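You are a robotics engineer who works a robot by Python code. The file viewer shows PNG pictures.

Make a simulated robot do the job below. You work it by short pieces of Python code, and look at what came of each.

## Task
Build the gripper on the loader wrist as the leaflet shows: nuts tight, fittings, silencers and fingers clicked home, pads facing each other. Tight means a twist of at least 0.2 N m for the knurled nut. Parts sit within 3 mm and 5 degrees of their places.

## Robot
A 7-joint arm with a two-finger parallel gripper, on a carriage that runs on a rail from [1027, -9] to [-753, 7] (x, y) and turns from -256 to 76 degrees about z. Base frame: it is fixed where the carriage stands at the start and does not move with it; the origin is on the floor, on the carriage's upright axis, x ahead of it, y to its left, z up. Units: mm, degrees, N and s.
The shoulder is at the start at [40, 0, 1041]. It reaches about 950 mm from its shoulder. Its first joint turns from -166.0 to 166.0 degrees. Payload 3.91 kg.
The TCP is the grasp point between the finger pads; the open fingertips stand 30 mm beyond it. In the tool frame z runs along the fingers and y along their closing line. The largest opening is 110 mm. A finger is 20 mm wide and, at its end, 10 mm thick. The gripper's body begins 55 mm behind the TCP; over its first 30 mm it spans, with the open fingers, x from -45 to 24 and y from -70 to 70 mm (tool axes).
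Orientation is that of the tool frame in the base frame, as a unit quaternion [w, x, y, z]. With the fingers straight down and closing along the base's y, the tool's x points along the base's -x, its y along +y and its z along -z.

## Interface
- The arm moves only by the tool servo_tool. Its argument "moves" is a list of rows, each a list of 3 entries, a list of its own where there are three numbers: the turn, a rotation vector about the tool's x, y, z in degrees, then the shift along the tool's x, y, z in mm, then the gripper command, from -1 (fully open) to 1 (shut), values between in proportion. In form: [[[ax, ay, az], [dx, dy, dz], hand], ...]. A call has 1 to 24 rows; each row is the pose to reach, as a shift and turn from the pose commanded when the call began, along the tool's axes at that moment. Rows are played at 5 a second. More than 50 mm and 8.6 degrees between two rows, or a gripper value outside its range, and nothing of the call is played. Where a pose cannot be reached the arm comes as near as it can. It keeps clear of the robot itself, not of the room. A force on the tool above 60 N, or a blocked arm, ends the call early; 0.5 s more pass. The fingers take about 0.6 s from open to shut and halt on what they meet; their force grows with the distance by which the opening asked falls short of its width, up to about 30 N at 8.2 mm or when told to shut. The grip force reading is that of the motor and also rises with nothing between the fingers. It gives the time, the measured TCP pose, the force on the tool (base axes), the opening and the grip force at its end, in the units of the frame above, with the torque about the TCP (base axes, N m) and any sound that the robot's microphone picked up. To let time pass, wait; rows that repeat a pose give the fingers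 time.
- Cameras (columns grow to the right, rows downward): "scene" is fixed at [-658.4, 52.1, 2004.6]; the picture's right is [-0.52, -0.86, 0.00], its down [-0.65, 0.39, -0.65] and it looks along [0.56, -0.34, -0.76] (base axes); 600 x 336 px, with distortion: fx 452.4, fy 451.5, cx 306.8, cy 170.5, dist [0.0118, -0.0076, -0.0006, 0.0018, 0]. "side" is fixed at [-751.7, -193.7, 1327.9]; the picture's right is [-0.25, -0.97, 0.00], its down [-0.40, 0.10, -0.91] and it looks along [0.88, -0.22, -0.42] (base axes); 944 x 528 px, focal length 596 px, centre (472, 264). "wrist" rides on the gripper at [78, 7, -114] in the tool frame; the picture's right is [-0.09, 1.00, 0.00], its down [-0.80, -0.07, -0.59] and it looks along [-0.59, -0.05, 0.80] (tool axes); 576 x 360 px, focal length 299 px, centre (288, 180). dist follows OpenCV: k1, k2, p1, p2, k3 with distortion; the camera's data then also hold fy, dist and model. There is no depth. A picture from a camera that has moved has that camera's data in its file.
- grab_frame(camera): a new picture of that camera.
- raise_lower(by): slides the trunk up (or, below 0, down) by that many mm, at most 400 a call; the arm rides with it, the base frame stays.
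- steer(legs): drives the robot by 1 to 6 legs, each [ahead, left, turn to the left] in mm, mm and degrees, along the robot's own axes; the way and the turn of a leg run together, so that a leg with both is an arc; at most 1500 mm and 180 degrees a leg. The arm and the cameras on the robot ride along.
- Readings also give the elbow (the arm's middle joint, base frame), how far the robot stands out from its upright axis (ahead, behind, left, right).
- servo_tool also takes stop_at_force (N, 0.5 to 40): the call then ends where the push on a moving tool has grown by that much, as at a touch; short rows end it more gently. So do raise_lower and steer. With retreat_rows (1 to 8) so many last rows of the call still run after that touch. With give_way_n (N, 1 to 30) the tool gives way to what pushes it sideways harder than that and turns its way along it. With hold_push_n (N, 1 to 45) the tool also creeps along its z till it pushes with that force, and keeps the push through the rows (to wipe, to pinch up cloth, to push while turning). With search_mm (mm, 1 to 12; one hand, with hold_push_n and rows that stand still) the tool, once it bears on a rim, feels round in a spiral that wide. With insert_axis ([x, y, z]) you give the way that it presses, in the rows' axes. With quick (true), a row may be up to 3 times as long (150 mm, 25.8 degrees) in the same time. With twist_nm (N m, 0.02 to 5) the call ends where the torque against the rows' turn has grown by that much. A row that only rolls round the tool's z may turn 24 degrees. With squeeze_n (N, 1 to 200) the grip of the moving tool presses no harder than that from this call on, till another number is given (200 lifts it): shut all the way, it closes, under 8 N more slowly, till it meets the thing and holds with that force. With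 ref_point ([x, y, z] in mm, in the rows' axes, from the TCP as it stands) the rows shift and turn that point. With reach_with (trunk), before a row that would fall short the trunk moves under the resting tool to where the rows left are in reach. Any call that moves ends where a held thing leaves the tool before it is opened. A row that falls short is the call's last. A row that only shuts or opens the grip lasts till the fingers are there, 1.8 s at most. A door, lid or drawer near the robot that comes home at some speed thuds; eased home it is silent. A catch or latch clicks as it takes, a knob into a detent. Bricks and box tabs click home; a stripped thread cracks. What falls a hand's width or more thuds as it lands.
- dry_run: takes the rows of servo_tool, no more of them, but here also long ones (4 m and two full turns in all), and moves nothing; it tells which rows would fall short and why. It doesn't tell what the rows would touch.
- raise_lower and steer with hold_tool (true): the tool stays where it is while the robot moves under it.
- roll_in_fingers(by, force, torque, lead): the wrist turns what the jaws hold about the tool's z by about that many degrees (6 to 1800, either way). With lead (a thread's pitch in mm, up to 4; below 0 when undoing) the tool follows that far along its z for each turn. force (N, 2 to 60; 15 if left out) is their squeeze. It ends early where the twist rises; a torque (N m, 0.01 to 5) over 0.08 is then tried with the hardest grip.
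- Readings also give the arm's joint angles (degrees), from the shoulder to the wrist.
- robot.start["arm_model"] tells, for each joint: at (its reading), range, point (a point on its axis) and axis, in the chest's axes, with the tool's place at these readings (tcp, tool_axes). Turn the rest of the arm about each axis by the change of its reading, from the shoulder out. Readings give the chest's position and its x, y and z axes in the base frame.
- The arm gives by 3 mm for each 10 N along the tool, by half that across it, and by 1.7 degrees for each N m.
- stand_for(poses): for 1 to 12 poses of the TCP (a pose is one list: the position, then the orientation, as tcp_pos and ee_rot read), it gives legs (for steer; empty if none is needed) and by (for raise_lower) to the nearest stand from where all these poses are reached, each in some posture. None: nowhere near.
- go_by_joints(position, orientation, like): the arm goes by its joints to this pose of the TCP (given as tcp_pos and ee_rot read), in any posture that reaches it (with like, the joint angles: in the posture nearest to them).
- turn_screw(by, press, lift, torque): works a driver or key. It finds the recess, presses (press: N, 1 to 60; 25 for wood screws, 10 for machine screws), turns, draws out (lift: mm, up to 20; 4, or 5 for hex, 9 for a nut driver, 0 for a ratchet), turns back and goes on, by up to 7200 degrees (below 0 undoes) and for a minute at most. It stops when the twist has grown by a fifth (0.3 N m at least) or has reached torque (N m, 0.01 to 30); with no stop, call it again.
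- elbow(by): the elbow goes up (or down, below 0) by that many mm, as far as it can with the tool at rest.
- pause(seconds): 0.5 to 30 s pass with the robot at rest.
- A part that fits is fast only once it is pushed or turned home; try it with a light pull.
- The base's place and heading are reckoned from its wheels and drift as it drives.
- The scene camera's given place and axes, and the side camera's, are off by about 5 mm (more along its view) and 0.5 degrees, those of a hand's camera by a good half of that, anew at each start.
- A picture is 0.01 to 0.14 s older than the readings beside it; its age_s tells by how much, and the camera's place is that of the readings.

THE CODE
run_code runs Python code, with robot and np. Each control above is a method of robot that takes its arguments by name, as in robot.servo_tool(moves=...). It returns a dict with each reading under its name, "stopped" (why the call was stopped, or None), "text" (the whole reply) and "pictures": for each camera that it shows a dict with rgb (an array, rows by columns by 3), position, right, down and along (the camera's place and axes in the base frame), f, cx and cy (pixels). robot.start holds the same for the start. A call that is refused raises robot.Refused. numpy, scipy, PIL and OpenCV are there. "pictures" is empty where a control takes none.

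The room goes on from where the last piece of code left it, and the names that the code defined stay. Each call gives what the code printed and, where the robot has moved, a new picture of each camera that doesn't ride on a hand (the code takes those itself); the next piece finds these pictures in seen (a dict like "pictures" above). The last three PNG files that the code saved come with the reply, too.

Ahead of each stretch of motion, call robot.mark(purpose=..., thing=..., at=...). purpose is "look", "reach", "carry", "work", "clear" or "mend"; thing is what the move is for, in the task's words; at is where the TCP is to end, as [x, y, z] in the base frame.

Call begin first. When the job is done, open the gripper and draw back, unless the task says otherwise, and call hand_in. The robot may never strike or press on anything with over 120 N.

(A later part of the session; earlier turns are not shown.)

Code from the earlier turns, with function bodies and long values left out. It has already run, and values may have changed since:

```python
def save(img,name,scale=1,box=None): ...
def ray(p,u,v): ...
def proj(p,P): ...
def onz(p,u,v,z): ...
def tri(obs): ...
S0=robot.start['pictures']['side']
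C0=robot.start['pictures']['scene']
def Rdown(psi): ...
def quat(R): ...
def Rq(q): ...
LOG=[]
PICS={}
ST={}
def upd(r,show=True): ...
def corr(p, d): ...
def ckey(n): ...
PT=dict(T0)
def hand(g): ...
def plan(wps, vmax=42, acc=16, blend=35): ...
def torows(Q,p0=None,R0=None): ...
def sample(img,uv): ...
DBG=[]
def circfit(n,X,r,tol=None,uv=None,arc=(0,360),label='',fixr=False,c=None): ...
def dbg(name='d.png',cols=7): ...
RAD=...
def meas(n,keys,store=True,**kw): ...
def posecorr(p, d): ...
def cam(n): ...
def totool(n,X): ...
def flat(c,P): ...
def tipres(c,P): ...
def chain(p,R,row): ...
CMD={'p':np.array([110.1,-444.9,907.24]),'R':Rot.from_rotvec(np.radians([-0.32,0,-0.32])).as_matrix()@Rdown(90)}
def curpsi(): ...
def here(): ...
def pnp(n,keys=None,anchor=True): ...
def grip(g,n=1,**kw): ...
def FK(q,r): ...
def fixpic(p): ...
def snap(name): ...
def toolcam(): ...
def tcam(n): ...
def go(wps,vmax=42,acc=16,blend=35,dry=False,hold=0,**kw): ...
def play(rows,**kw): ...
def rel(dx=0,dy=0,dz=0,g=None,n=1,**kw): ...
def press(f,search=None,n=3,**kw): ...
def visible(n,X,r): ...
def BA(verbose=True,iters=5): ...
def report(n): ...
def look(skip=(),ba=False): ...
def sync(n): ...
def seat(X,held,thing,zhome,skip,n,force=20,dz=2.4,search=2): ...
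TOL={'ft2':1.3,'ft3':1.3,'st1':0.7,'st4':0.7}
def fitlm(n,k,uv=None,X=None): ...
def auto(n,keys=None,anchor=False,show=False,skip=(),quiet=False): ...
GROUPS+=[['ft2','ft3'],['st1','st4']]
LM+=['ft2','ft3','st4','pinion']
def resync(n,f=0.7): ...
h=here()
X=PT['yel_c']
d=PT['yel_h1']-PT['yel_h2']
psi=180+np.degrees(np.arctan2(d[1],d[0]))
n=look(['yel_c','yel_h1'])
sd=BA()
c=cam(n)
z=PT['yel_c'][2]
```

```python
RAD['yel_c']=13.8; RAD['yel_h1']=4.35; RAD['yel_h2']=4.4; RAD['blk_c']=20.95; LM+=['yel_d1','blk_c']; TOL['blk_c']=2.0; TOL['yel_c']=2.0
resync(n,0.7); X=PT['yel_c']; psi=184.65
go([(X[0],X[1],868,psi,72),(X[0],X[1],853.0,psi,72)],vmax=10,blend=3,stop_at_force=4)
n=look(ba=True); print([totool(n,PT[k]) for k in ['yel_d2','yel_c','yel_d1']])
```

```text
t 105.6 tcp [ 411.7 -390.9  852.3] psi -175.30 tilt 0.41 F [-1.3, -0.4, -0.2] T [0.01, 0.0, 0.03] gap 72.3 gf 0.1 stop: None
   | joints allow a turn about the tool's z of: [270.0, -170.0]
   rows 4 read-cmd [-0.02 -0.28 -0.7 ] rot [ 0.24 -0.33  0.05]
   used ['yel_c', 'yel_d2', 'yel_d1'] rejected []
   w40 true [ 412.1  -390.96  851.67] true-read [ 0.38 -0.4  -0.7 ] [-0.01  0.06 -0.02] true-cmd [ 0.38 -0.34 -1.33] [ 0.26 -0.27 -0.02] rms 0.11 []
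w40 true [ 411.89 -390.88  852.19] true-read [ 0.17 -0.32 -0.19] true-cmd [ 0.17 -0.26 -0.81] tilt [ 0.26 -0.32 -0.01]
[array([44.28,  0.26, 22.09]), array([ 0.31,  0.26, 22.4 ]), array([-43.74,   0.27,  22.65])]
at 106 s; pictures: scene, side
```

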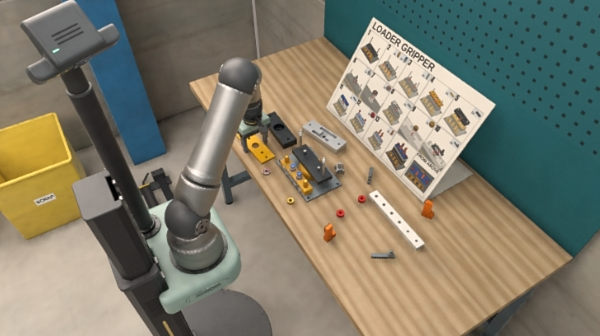

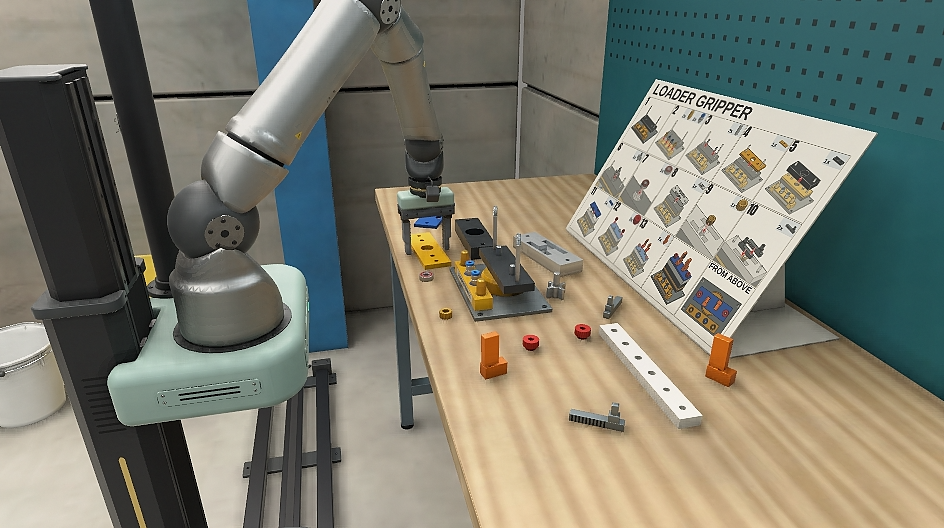

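```python
def fixframe():
    prs=[('port4','port1'),('dowelholeB','dowelholeA'),('baseholeNL','baseholeFL'),('studB_top','studA_top')]
    a=[np.degrees(np.arctan2(*(PT[q]-PT[p])[[1,0]])) for p,q in prs]; print('angles',np.round(a,2),'lens',[round(float(np.linalg.norm(PT[q]-PT[p])),2) for p,q in prs])
    ang=(a[0]+a[1]+2*a[2]+0.3*a[3])/4.3; C=(PT['dowelholeA']+PT['dowelholeB'])/2
    return C,ang
FC,FA=fixframe(); print(FC,FA,(PT['studA_top']+PT['studB_top'])/2)
for k in ['yel_c','yel_h1','yel_h2','yel_d1','yel_d2']: LM.remove(k)
grip(0)
def heldplate(n,feats,z,show=False):
    out=[]
    for x,y,r,tol in feats:
        X,rr,uv,e=circfit(n,[x,y,z],r,tol=tol,c=tcam(n)); out.append(X[:2]); print('   held',X.round(2),'r %.2f e %.2f'%(rr,e))
    if not show: DBG.clear()
    return np.array(out)
h=here(); ZT=(PT['studA_top'][2]+PT['studB_top'][2])/2
robot.mark(purpose='carry',thing='yellow plate',at=[float(FC[0]),float(FC[1]),903])
go([(h[0],h[1],885,184.65,0),(385,-410,1010,183,0),(FC[0]+0.3,FC[1],1010,180+FA,0),(FC[0]+0.3,FC[1],ZT+31.4+4.5,180+FA,0,8)],vmax=38,blend=25)
n=look(ba=True); save(PICS[n]['rgb'],'a.png',2.5)
H=heldplate(n,[(44.3,0,5.2,1.6),(0.3,0,13.8,1.8),(-43.7,0,5.2,1.6)],22.4)
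U=np.array([np.cos(np.radians(FA)),np.sin(np.radians(FA)),0]); V=np.array([-U[1],U[0],0])
print([totool(n,np.r_[(FC+s*U)[:2],ZT]) for s in (-72,0,72)])
```

```text
angles [-0.57 -0.57 -0.54 -0.45] lens [125.99, 88.0, 192.16, 144.47]
[ 202.42 -499.94  871.52] -0.5455687943197606 [ 202.72 -500.33  958.73]
t 106.6 tcp [ 411.9 -390.8  852.2] psi -175.30 tilt 0.41 F [-0.4, 0.5, 1.3] T [-0.03, -0.39, 0.01] gap 55.4 gf 30.2 stop: None
   | mean force: [0.07, -0.25, 0.32]
   | joints allow a turn about the tool's z of: [270.0, -170.0]
t 108.2 tcp [ 391.1 -403.4  975.6] psi -176.22 tilt 0.00 F [-0.6, -0.5, -0.4] T [-0.03, -0.05, 0.03] gap 0.0 gf 22.4 stop: stopped in row 6: the held thing left the tool; the commanded pose is now the measured one
   | joints allow a turn about the tool's z of: [280.0, -170.0]
   | stopped in row 6: the held thing left the tool; the commanded pose is now the measured one
   rows 13 read-cmd [-6.37 -0.78 -9.57] rot [ 0.   -0.    1.22]
   used ['blk_h1', 'blk_h2', 'gry_h1', 'blk_c'] rejected []
   w41 true [ 390.46 -403.    975.93] true-read [-0.35 -0.2   0.26] [ 0.06 -0.42 -0.03] true-cmd [-7.01 -0.38 -9.25] [ 0.08 -0.44  1.17] rms 0.45 [('blk_h1', [-0.5, 1.1])]
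w41 true [ 391.09 -402.83  975.76] true-read [ 0.29 -0.03  0.09] true-cmd [-6.38 -0.21 -9.42] tilt [ 0.04 -0.05  1.22]
   held [45.62  0.19 22.4 ] r 4.87 e 0.55
   held [ 0.21  1.62 22.4 ] r 13.30 e 0.60
   held [-43.69   0.8   22.4 ] r 6.63 e 0.33
[array([266.48, -79.03,  16.73]), array([194.68, -84.46,  16.8 ]), array([122.89, -89.9 ,  16.86])]
at 108 s; pictures: scene, side, a.png
```

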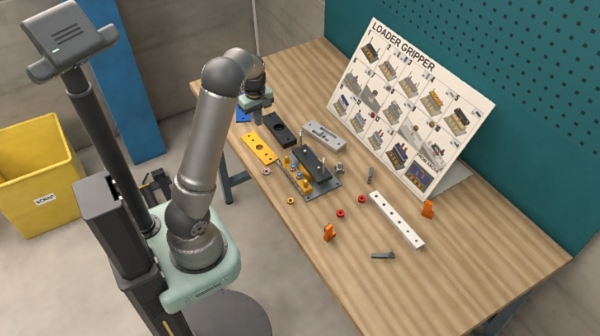

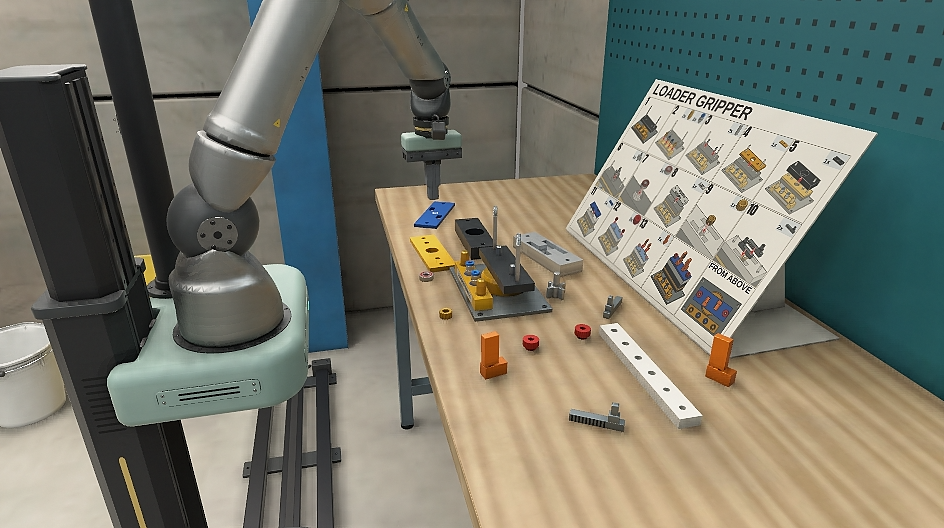

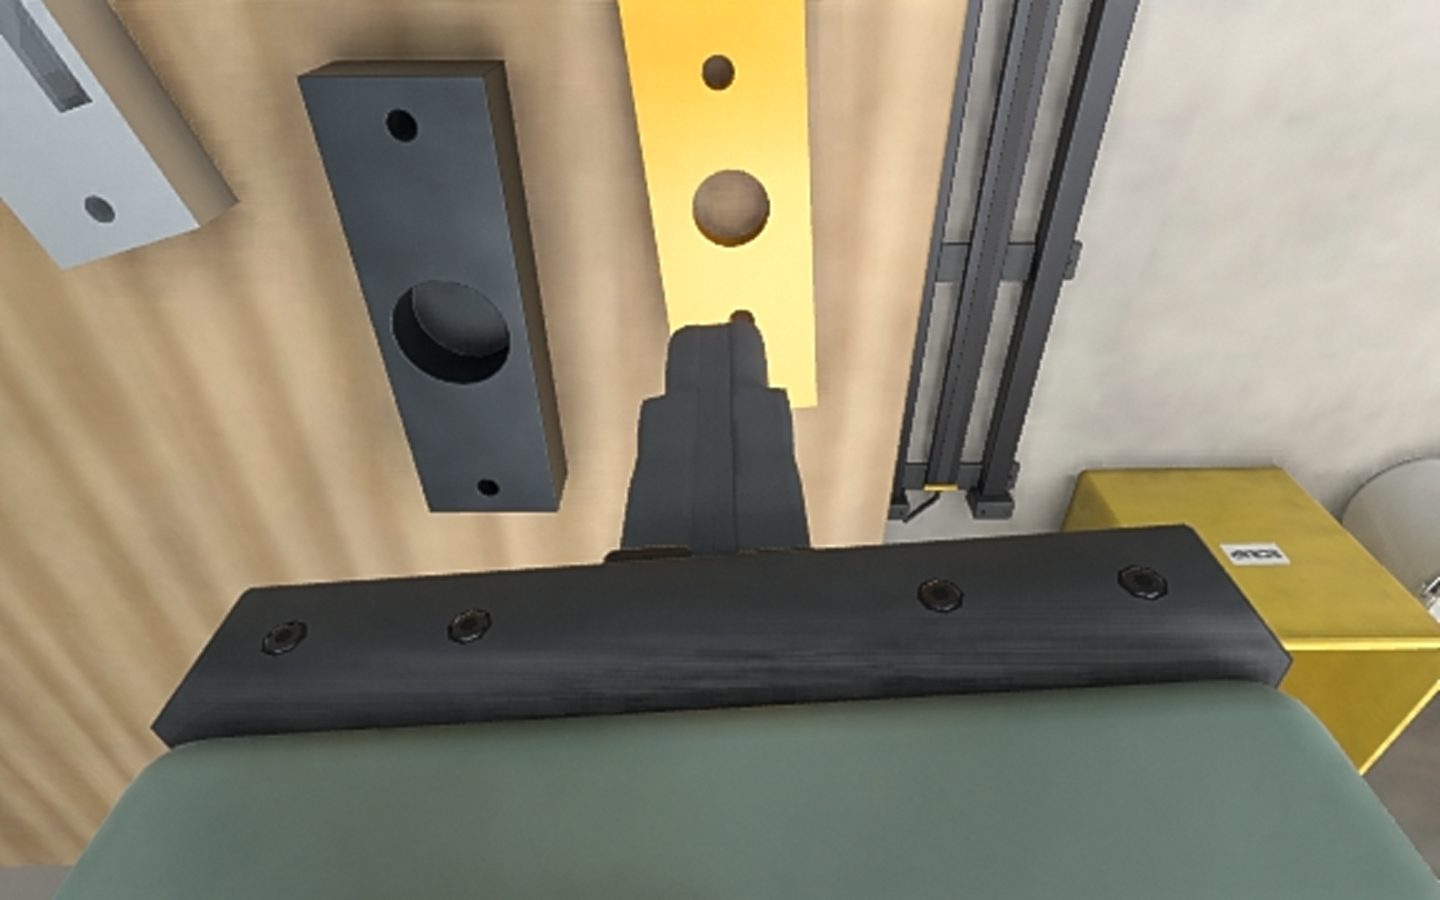

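```python
print(LOG[-1]['text'])
PICS['S2']=seen['side']; PICS['C2']=seen['scene']
save(np.hstack([S0['rgb'][215:330,395:560],seen['side']['rgb'][215:330,395:560]]),'a.png',4.5)
save(np.hstack([C0['rgb'][100:200,225:335],seen['scene']['rgb'][100:200,225:335]]),'b.png',6.5)
c=cam(n)
for z in (829.7,833,836):
    a=circfit(n,[0,0,z],13.8,uv=(731/2.5,208/2.5),tol=2); b=circfit(n,[0,0,z],5.2,uv=(718/2.5,73/2.5),tol=1.8); print(z,a[:2],b[:2],np.linalg.norm(a[0]-b[0]))
DBG.clear()
g=robot.grab_frame(camera='wrist')['pictures']['wrist']; save(g['rgb'],'c.png',2.5)
```

```text
clock: 108.2
tcp_pos: [391.1, -403.4, 975.6]
ee_rot: [0.0, -0.033, 0.999, 0.0]
contact_force: [-0.6, -0.5, -0.4]
torque: [-0.03, -0.05, 0.03]
finger_gap: 0.0
grasp_force: 22.4
joint angles: [-12.3, 25.1, 35.6, 108.1, -18.1, 52.5, -37.9]
elbow: [144.6, -220.5, 1371.1]
joints allow a turn about the tool's z of: [280.0, -170.0]
trunk travel left (down, up): [-486.0, 104.0]
robot x, y, heading: [82.8, 0.9, -90.6]
stands out: [456.0, 209.0, 1153.0, 1047.0]
chest position: [82.7, -0.4, 1040.0]
chest axes: [[-0.0106, -0.9999, 0.0006], [0.9999, -0.0106, 0.001], [-0.001, 0.0006, 1.0]]
stopped in row 6: the held thing left the tool; the commanded pose is now the measured one
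829.7 (array([ 395.63, -398.09,  829.7 ]), np.float64(13.736446908183021)) (array([ 351.77, -401.51,  829.7 ]), np.float64(5.189959470655722)) 43.997734051145876
833 (array([ 394.52, -398.13,  833.  ]), np.float64(13.564815026946658)) (array([ 351.21, -401.5 ,  833.  ]), np.float64(5.125133180496984)) 43.448271239428934
836 (array([ 393.52, -398.16,  836.  ]), np.float64(13.408786530618274)) (array([ 350.7, -401.5,  836. ]), np.float64(5.0661988497452395)) 42.94875867620132
at 108 s; pictures: a.png, b.png, c.png
```

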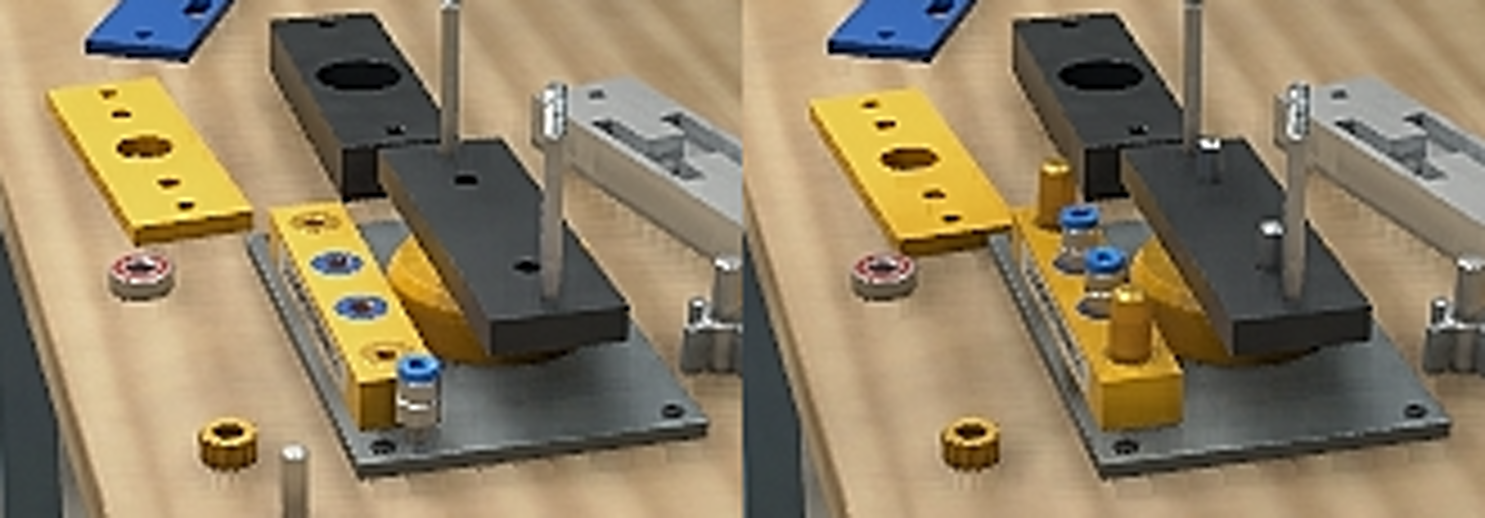

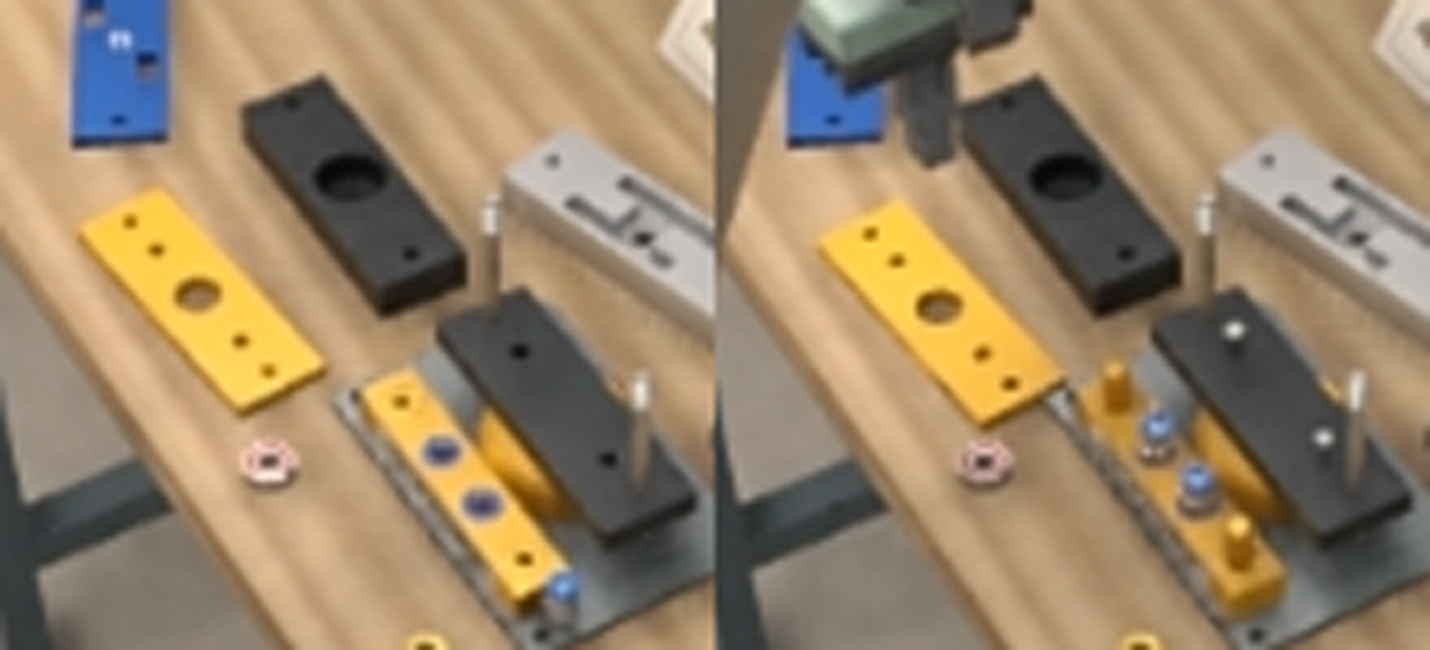

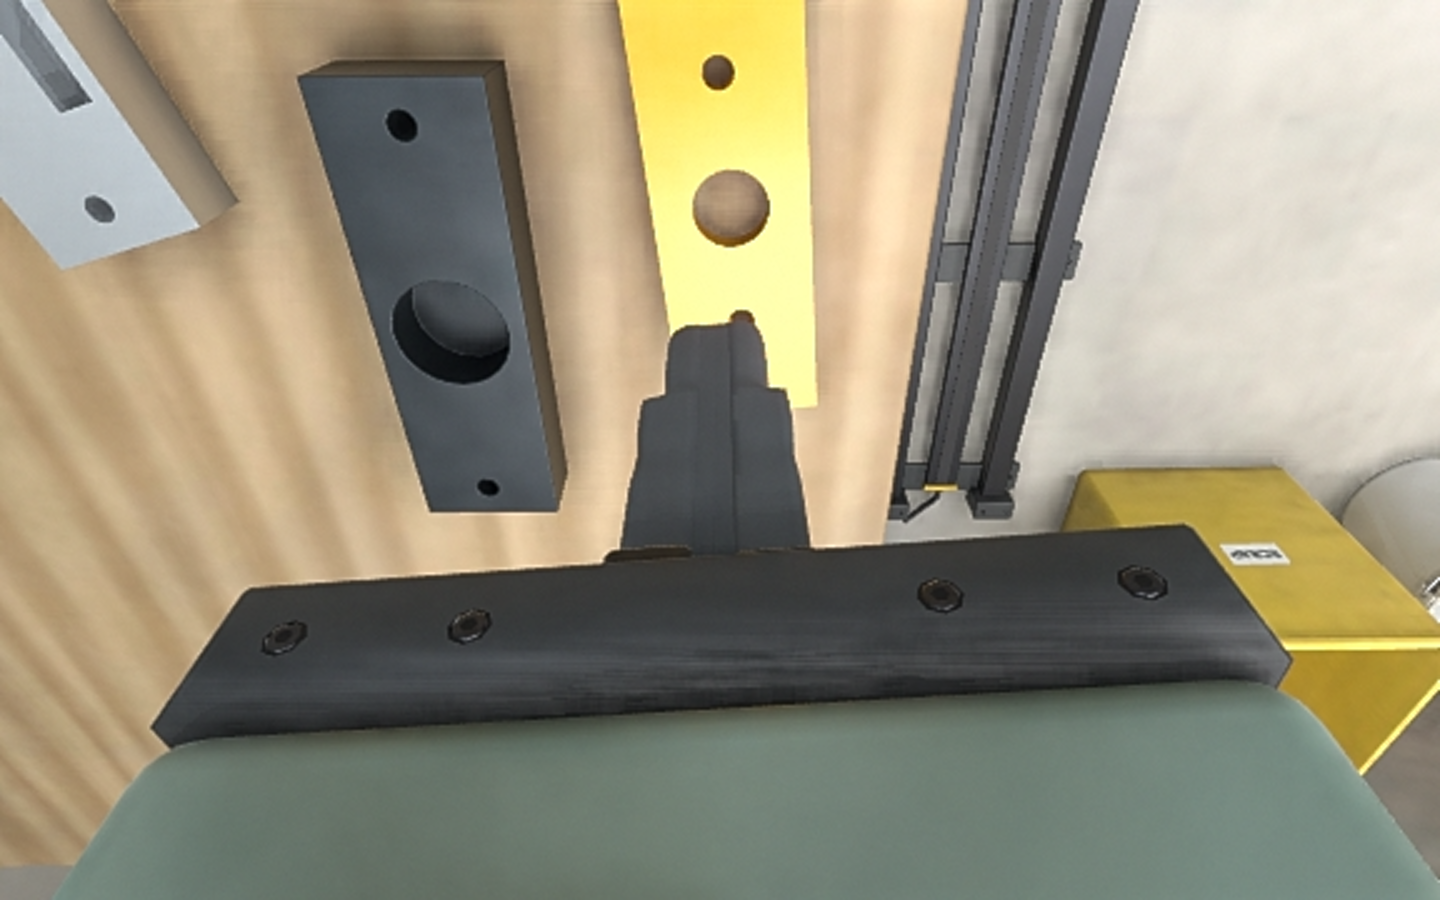

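```python
CMD['p']=cam(n)['tcp'].copy(); CMD['R']=cam(n)['Rt'].copy(); ST['bias']=np.zeros(3); ST['g']=0.; ST['psi']=184.
PT['y2_c']=np.array([395.63,-398.09,829.72]); PT['y2_d2']=np.array([351.77,-401.51,829.72]); PT['y2_d1']=2*PT['y2_c']-PT['y2_d2']
RAD.update(y2_c=13.8,y2_d1=5.2,y2_d2=5.2); TOL['y2_c']=2.0; GROUPS.append(['y2_c','y2_d1','y2_d2','yel_c'])
meas(n,['y2_c','y2_d2'],tol=1.5); DBG.clear(); LM+=['y2_c','y2_d1','y2_d2']
X=PT['y2_c']; psi=184.46
robot.mark(purpose='mend',thing='yellow plate',at=[float(X[0]),float(X[1]),851])
go([(X[0],X[1],915,psi,72),(X[0],X[1],868,psi,72)],squeeze_n=200)
n=look(ba=True); T=[totool(n,PT[k]) for k in ['y2_d2','y2_c','y2_d1']]; print(T)
resync(n,0.6); X=PT['y2_c']; d=PT['y2_d1']-PT['y2_d2']; psi=180+np.degrees(np.arctan2(d[1],d[0])); print(psi)
go([(X[0],X[1],856,psi,72,8),(X[0],X[1],846,psi,72,2)],blend=2,stop_at_force=3)
n=look(ba=True); T=[totool(n,PT[k]) for k in ['y2_d2','y2_c','y2_d1']]; print(T); save(PICS[n]['rgb'],'a.png',2.5)
```

```text
w41 y2_c [ 395.62 -398.09  829.72] r 13.74 e 0.06 d [-0.01 -0.  ]
w41 y2_d2 [ 351.76 -401.51  829.72] r 5.19 e 0.06 d [-0.01  0.  ]
t 109.9 tcp [ 396.  -398.3  867.2] psi -175.64 tilt 0.00 F [-0.2, 0.1, 0.3] T [-0.01, 0.01, -0.02] gap 71.8 gf 0.1 stop: None
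   | joints allow a turn about the tool's z of: [280.0, -170.0]
   rows 6 read-cmd [ 0.37 -0.21 -0.8 ] rot [-0.   0.  -0.1]
   used ['blk_h2', 'y2_c', 'y2_d1', 'y2_d2'] rejected []
   w42 true [ 394.91 -397.83  868.05] true-read [-0.72  0.55  0.51] [-0.04  0.04 -0.04] true-cmd [-0.72  0.26  0.05] [ 0.03  0.04 -0.19] rms 0.04 []
w42 true [ 395.06 -398.05  867.86] true-read [-0.57  0.34  0.32] true-cmd [-0.57  0.04 -0.14] tilt [ 0.06  0.02 -0.17]
[array([43.33, -0.47, 38.14]), array([-0.62, -0.3 , 38.13]), array([-44.56,  -0.  ,  38.13])]
184.59449973517988
t 111.8 tcp [ 396.7 -398.9  849.6] psi -175.64 tilt 0.16 F [-1.0, 0.4, 0.1] T [-0.01, -0.03, -0.03] gap 71.8 gf 0.6 stop: stopped in row 7: the force on the tool changed by as much as was asked; the commanded pose now lies on the row's line, as far along as the tool got
   | joints allow a turn about the tool's z of: [280.0, -170.0]
   | stopped in row 7: the force on the tool changed by as much as was asked; the commanded pose now lies on the row's line, as far along as the tool got
   rows 7 read-cmd [ 1.01 -0.64  0.  ] rot [ 0.11  0.12 -0.24]
   used ['blk_h2', 'y2_c', 'y2_d2'] rejected []
   w43 true [ 396.22 -398.6   850.1 ] true-read [ 0.02 -0.11  0.26] [-0.01 -0.   -0.02] true-cmd [ 0.53 -0.34  0.5 ] [ 0.06  0.08 -0.32] rms 0.04 []
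w43 true [ 396.22 -398.6   850.06] true-read [ 0.01 -0.11  0.22] true-cmd [ 0.52 -0.34  0.46] tilt [ 0.07  0.08 -0.31]
[array([44.43,  0.17, 20.41]), array([ 0.49,  0.37, 20.36]), array([-43.47,   0.66,  20.28])]
at 112 s; pictures: scene, side, a.png
```

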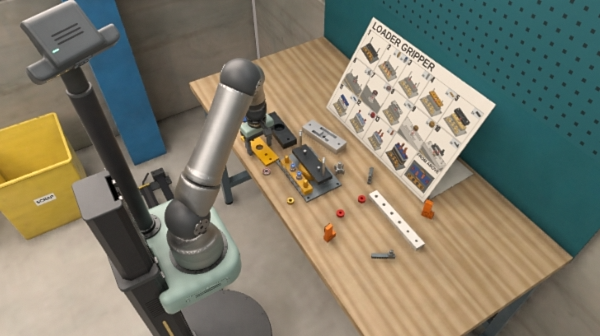

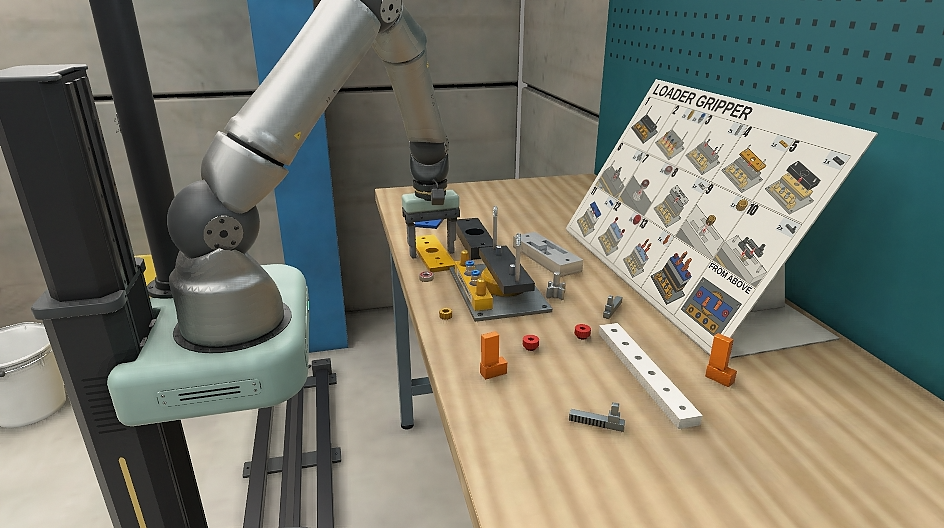

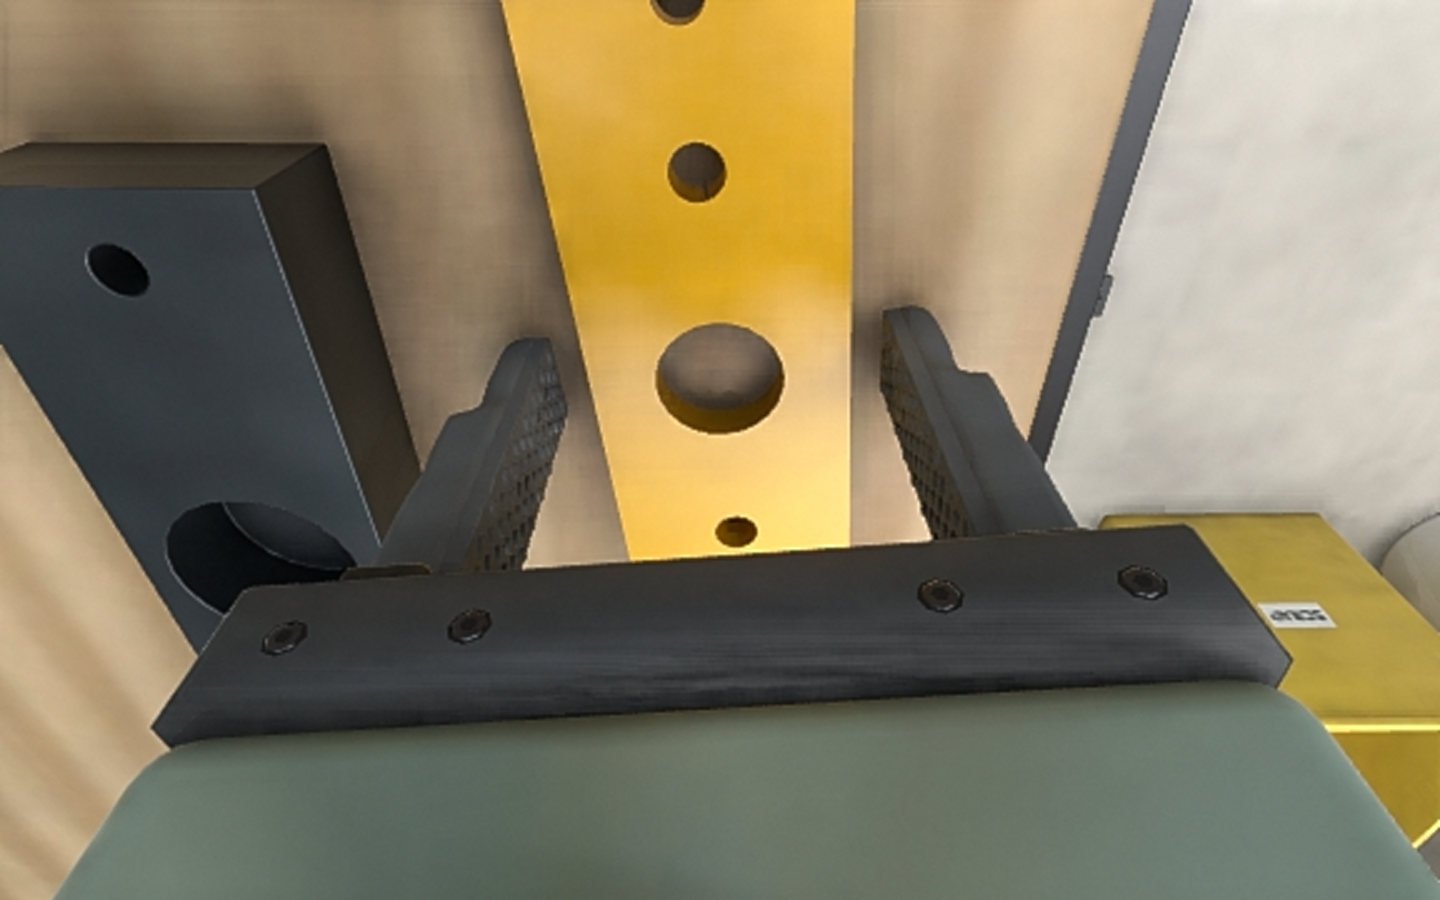

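```python
for k in ['y2_c','y2_d1','y2_d2']: LM.remove(k)
r=play([[[0,0,0],[0,0,-0.2],hand(60)],[[0,0,0],[0,0,-0.2],1],[[0,0,0],[0,0,-0.2],1],[[0,0,0],[0,0,-0.2],1]])
n=look(); FE=[(44.4,0,5.2,1.6),(0.4,0,13.8,1.8),(-43.5,0,5.2,1.6)]
H=heldplate(n,FE,20.4)
r=play([[[0,0,0],[0,0,-z],1] for z in (2,6,11,15,15,15)])
n=look(); H=heldplate(n,FE,20.4); save(PICS[n]['rgb'],'a.png',2.5)
```

```text
t 112.7 tcp [ 396.6 -398.8  849.6] psi -175.41 tilt 0.11 F [-0.2, 1.3, 1.1] T [0.03, -0.29, 0.06] gap 55.6 gf 30.8 stop: None
   | mean force: [0.23, 0.14, 0.47]
   | joints allow a turn about the tool's z of: [280.0, -170.0]
   rows 4 read-cmd [ 0.91 -0.54 -0.2 ] rot [-0.    0.11 -0.01]
   used ['blk_h2'] rejected []
   w44 true [ 396.22 -398.64  849.9 ] true-read [-0.35 -0.09 -0.07] [ 0.   -0.   -0.01] true-cmd [ 0.52 -0.38  0.1 ] [0.04 0.12 0.01] rms 0.00 []
   held [44.39 -0.12 20.4 ] r 5.29 e 0.03
   held [ 0.43  0.09 20.4 ] r 13.81 e 0.05
   held [-43.66   0.23  20.4 ] r 5.20 e 0.06
t 114.0 tcp [ 396.9 -398.6  864.7] psi -175.41 tilt 0.11 F [0.1, 0.2, -3.2] T [0.04, 0.01, -0.01] gap 55.7 gf 30.1 stop: None
   | mean force: [0.56, 0.05, -2.13]
   | joints allow a turn about the tool's z of: [280.0, -170.0]
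   rows 6 read-cmd [ 1.21 -0.34 -0.1 ] rot [-0.    0.11 -0.01]
   used ['blk_h2'] rejected []
   w45 true [ 396.01 -399.3   865.55] true-read [-0.06 -0.37  0.25] [-0.01  0.    0.  ] true-cmd [ 0.32 -1.04  0.75] [0.02 0.07 0.01] rms 0.00 []
   held [44.37 -0.11 20.4 ] r 5.29 e 0.04
   held [ 0.4   0.09 20.4 ] r 13.80 e 0.06
   held [-43.65   0.23  20.4 ] r 5.18 e 0.06
at 114 s; pictures: scene, side, a.png
```

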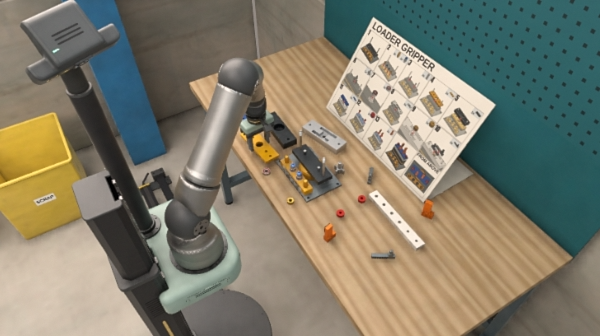

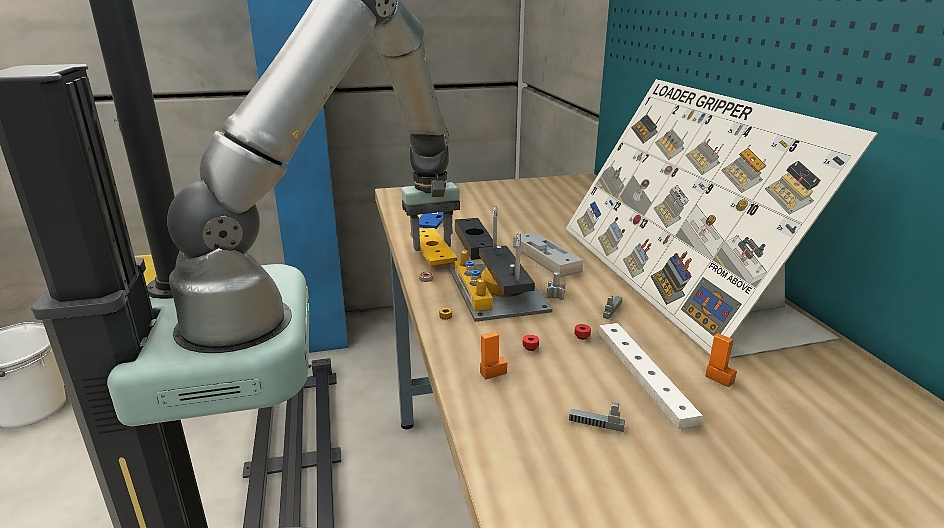

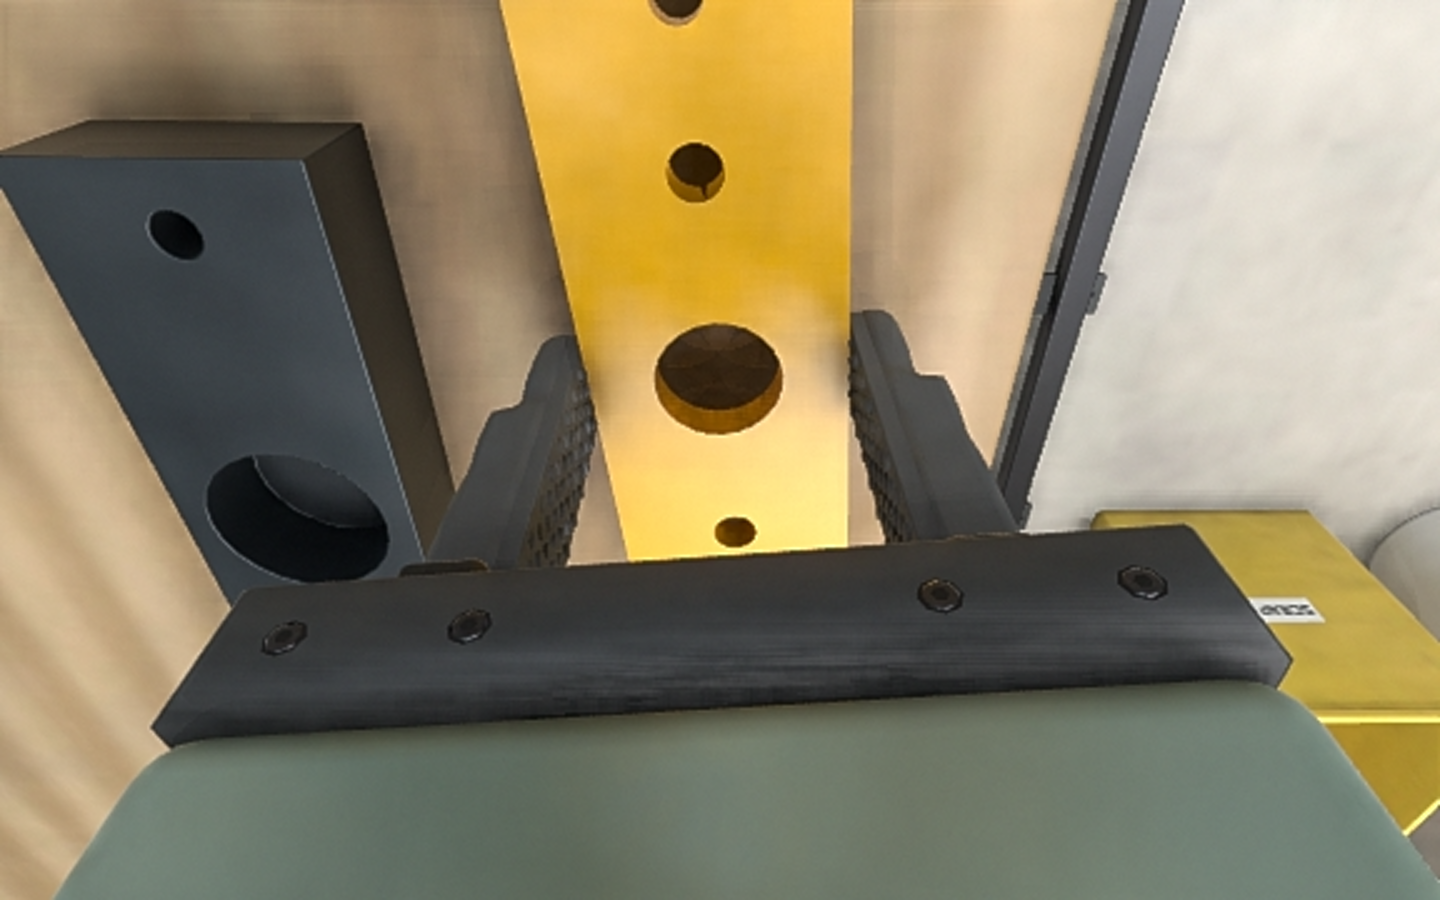

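```python
resync(n,0.5); h=here()
def target(Hc,Hang,side=180):
    psi=side+FA+Hang; R=Rdown(psi); p=FC-R@np.array([Hc[0],Hc[1],0]); return p[0],p[1],psi
def platepose(H):
    s=np.polyfit(H[:,0],H[:,1],1); return np.array([H[:,0].mean(),H[:,1].mean()]),np.degrees(np.arctan(s[0]))
Hc,Hang=platepose(H); tx,ty,tpsi=target(Hc,Hang); print(Hc,Hang,tx,ty,tpsi)
ZT=(PT['studA_top'][2]+PT['studB_top'][2])/2
robot.mark(purpose='carry',thing='yellow plate',at=[float(tx),float(ty),901])
go([(h[0],h[1],1006,182,0),(tx,ty,1006,tpsi,0),(tx,ty,ZT+29.6+4.5,tpsi,0,6)],vmax=32,acc=12,blend=22)
n=look(ba=True); save(PICS[n]['rgb'],'a.png',2.5)
H=heldplate(n,FE,20.4)
def frame():
    global FC,FA,U,V
    FC,FA=fixframe(); U=np.array([np.cos(np.radians(FA)),np.sin(np.radians(FA)),0]); V=np.array([-U[1],U[0],0])
frame()
def studs(n,z=None): return np.array([totool(n,np.r_[(FC+s*U)[:2],ZT if z is None else z]) for s in (-72,0,72)])
print(studs(n))
```

```text
[0.37 0.07] -0.2234598001592979 202.79576503487021 -500.01172885266163 179.23097140552093
code5:9: RuntimeWarning: invalid value encountered in arccos
  R=ST['R']; psi=np.degrees(np.arctan2(R[1,0],R[0,0])); tilt=np.degrees(np.arccos(-R[2,2]))
t 117.3 tcp [ 203.  -502.   992.8] psi 179.31 tilt nan F [-0.1, 0.0, -1.9] T [0.0, 0.01, 0.0] gap 55.7 gf 29.9 stop: None
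   | joints allow a turn about the tool's z of: [300.0, -150.0]
   rows 15 read-cmd [ 0.2  -1.99 -0.  ] rot [ 0.   -0.    0.08]
   used ['gry_h2', 'ft2', 'ft3', 'bearing'] rejected [('blk_h2', 1.35, 0.2), ('baseholeFR', 4.25, 0.22)]
   w46 true [ 202.92 -501.1   992.39] true-read [-0.47  0.09 -0.71] [-0.02  0.07  0.  ] true-cmd [ 0.13 -1.09 -0.41] [0.02 0.05 0.06] rms 0.03 []
w46 true [ 202.92 -501.15  992.58] true-read [-0.47  0.04 -0.53] true-cmd [ 0.13 -1.14 -0.22] tilt [0.04 0.04 0.07]
   held [44.4 -0.1 20.4] r 5.29 e 0.04
   held [ 0.4  0.1 20.4] r 13.83 e 0.06
   held [-43.66   0.25  20.4 ] r 5.18 e 0.06
angles [-0.57 -0.57 -0.54 -0.45] lens [126.02, 88.02, 192.2, 144.5]
[[ 72.46   1.01  33.93]
 [  0.46   1.2   33.88]
 [-71.54   1.4   33.83]]
at 117 s; pictures: scene, side, a.png
```

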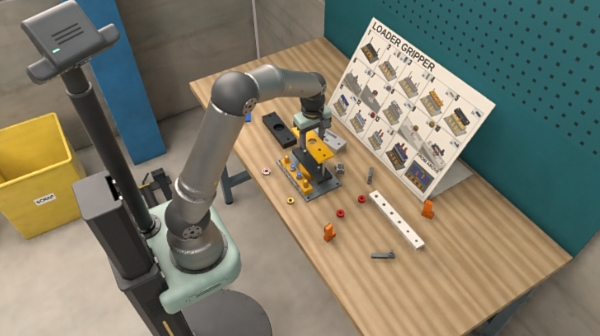

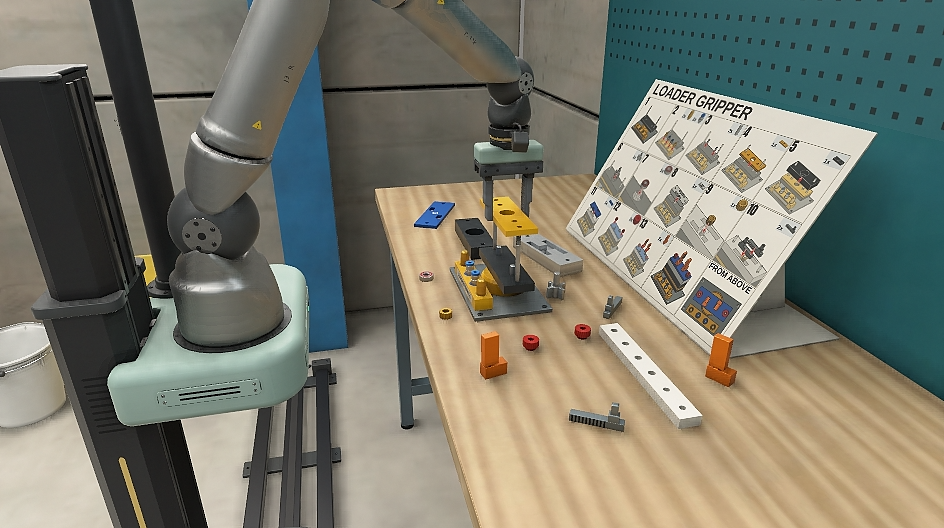

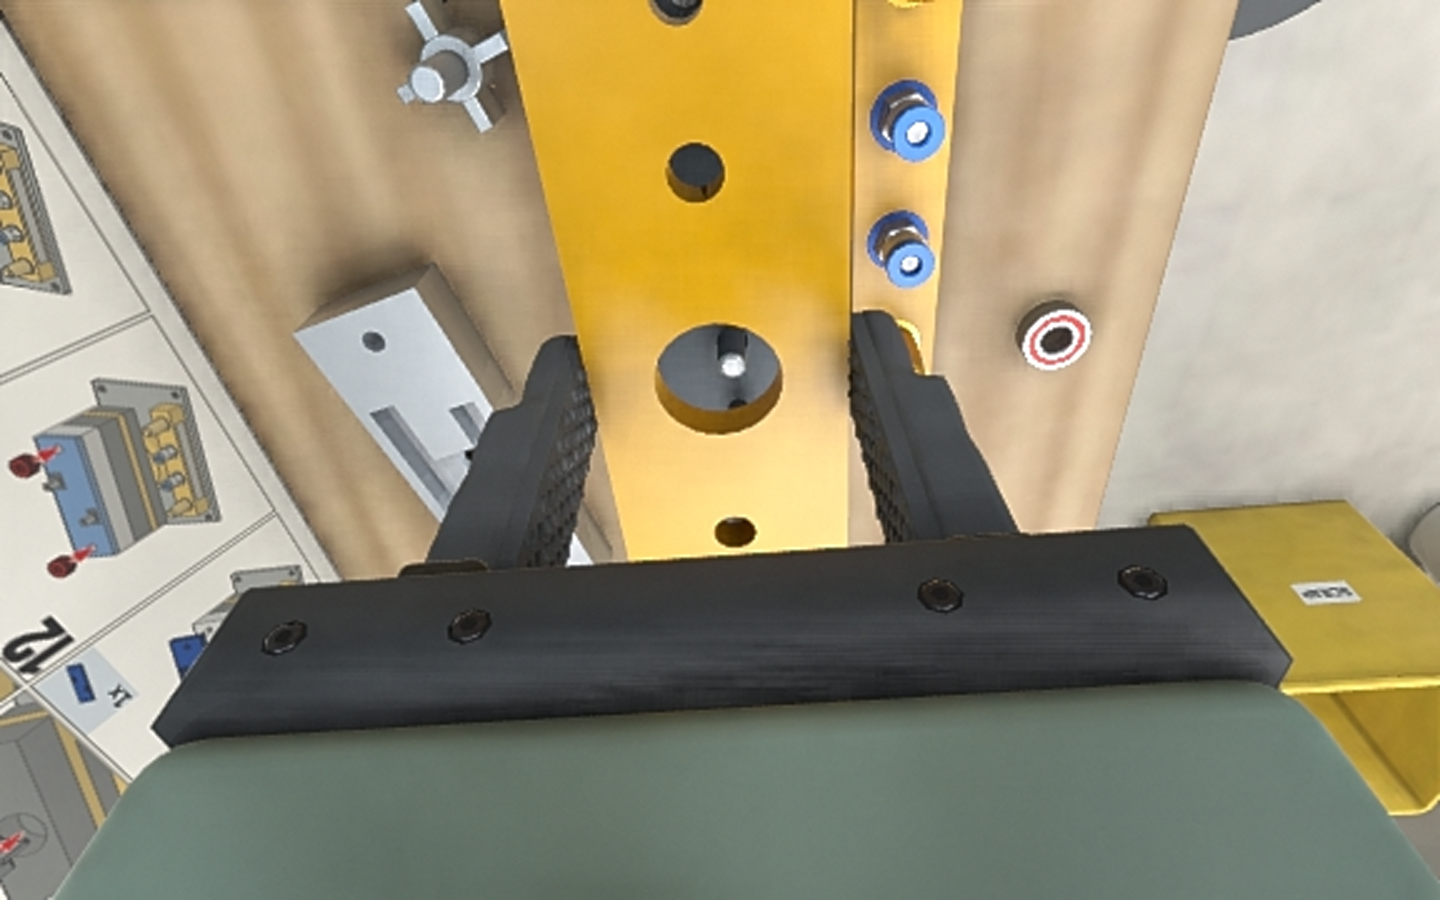

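```python
def upd(r,show=True):
    if 'tcp_pos' in r:
        ST['p']=np.array(r['tcp_pos'],float); ST['R']=Rq(r['ee_rot']); ST['r']=r
    LOG.append(r)
    if show:
        R=ST['R']; psi=np.degrees(np.arctan2(R[1,0],R[0,0])); tilt=np.degrees(np.arccos(min(1,-R[2,2])))
        print('t',r.get('clock'),'tcp',ST['p'],'psi %.2f tilt %.2f'%(psi,tilt),'F',r.get('contact_force'),'T',r.get('torque'),'gap',r.get('finger_gap'),'gf',r.get('grasp_force'),'stop:',(r.get('stopped') or '')[:75])
        std=('clock','tcp_pos','ee_rot','contact_force','torque','finger_gap','grasp_force','joint angles','elbow','trunk travel','robot x','stands out','chest','joints allow','stopped in')
        for l in r['text'].split('\n'):
            if not l.startswith(std): print('   |',l)
    return r
def plate_err(n,H):
    Hc,Hang=platepose(H); S=studs(n); Sc,Sang=platepose(S)
    print('   plate err',(Sc-Hc).round(2),'yaw %.2f'%(Sang-Hang),'stud z',S[:,2].round(2)); return Sc-Hc,Sang-Hang,S[1,2]
d,da,zs=plate_err(n,H); d[1]-=0.1
play([[[0,0,0.5*da],[0.7*d[0],0.7*d[1],z],1] for z in (1.6,3.0)])
n=look(['blk_h2','baseholeFR']); d,da,zs=plate_err(n,H); d[1]-=0.1
k=0.55 if np.hypot(*d)>0.3 else 0
robot.mark(purpose='carry',thing='yellow plate',at=[float(tx),float(ty),901])
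r=play([[[0,0,0],[k*d[0],k*d[1],z],1] for z in (0.5,1.3,2.2,3.2,4.2,5.3,6.5)],stop_at_force=2.5)
n=look(['blk_h2','baseholeFR']); H2=heldplate(n,FE,20.4); plate_err(n,H); save(PICS[n]['rgb'],'a.png',2.5)
```

```text
plate err [0.08 1.12] yaw 0.07 stud z [33.93 33.88 33.83]
t 118.1 tcp [ 203.5 -499.6  988.8] psi 179.31 tilt 0.11 F [0.1, -0.2, -2.6] T [0.01, -0.02, -0.02] gap 55.7 gf 30.2 stop: 
   rows 2 read-cmd [ 0.75 -0.3  -1.  ] rot [-0.11  0.    0.12]
   used ['gry_h2', 'ft2', 'ft3', 'bearing'] rejected []
   w47 true [ 202.93 -499.84  989.2 ] true-read [-0.77 -0.05  0.48] [ 0.03 -0.02  0.01] true-cmd [ 0.18 -0.54 -0.6 ] [-0.03 -0.04  0.11] rms 0.04 []
   plate err [ 0.11 -0.15] yaw 0.08 stud z [30.44 30.5  30.55]
t 119.8 tcp [ 202.7 -498.7  982.3] psi 179.31 tilt 0.11 F [1.1, 0.7, -2.8] T [0.02, 0.03, -0.01] gap 55.7 gf 30.3 stop: 
   rows 7 read-cmd [-0.05  0.6  -1.  ] rot [-0.11  0.    0.12]
   used ['gry_h2', 'ft2', 'ft3'] rejected [('bearing', 6.59, 0.18)]
   w48 true [ 203.14 -499.53  982.68] true-read [ 0.14 -1.18 -0.38] [-0.03 -0.   -0.02] true-cmd [ 0.39 -0.23 -0.62] [-0.06 -0.02  0.11] rms 0.05 []
   held [44.4  -0.11 20.4 ] r 5.29 e 0.03
   held [ 0.41  0.1  20.4 ] r 13.82 e 0.06
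   held [-43.65   0.23  20.4 ] r 5.17 e 0.05
   plate err [ 0.3  -0.46] yaw 0.08 stud z [23.96 23.98 24.  ]
at 120 s; pictures: scene, side, a.png
```

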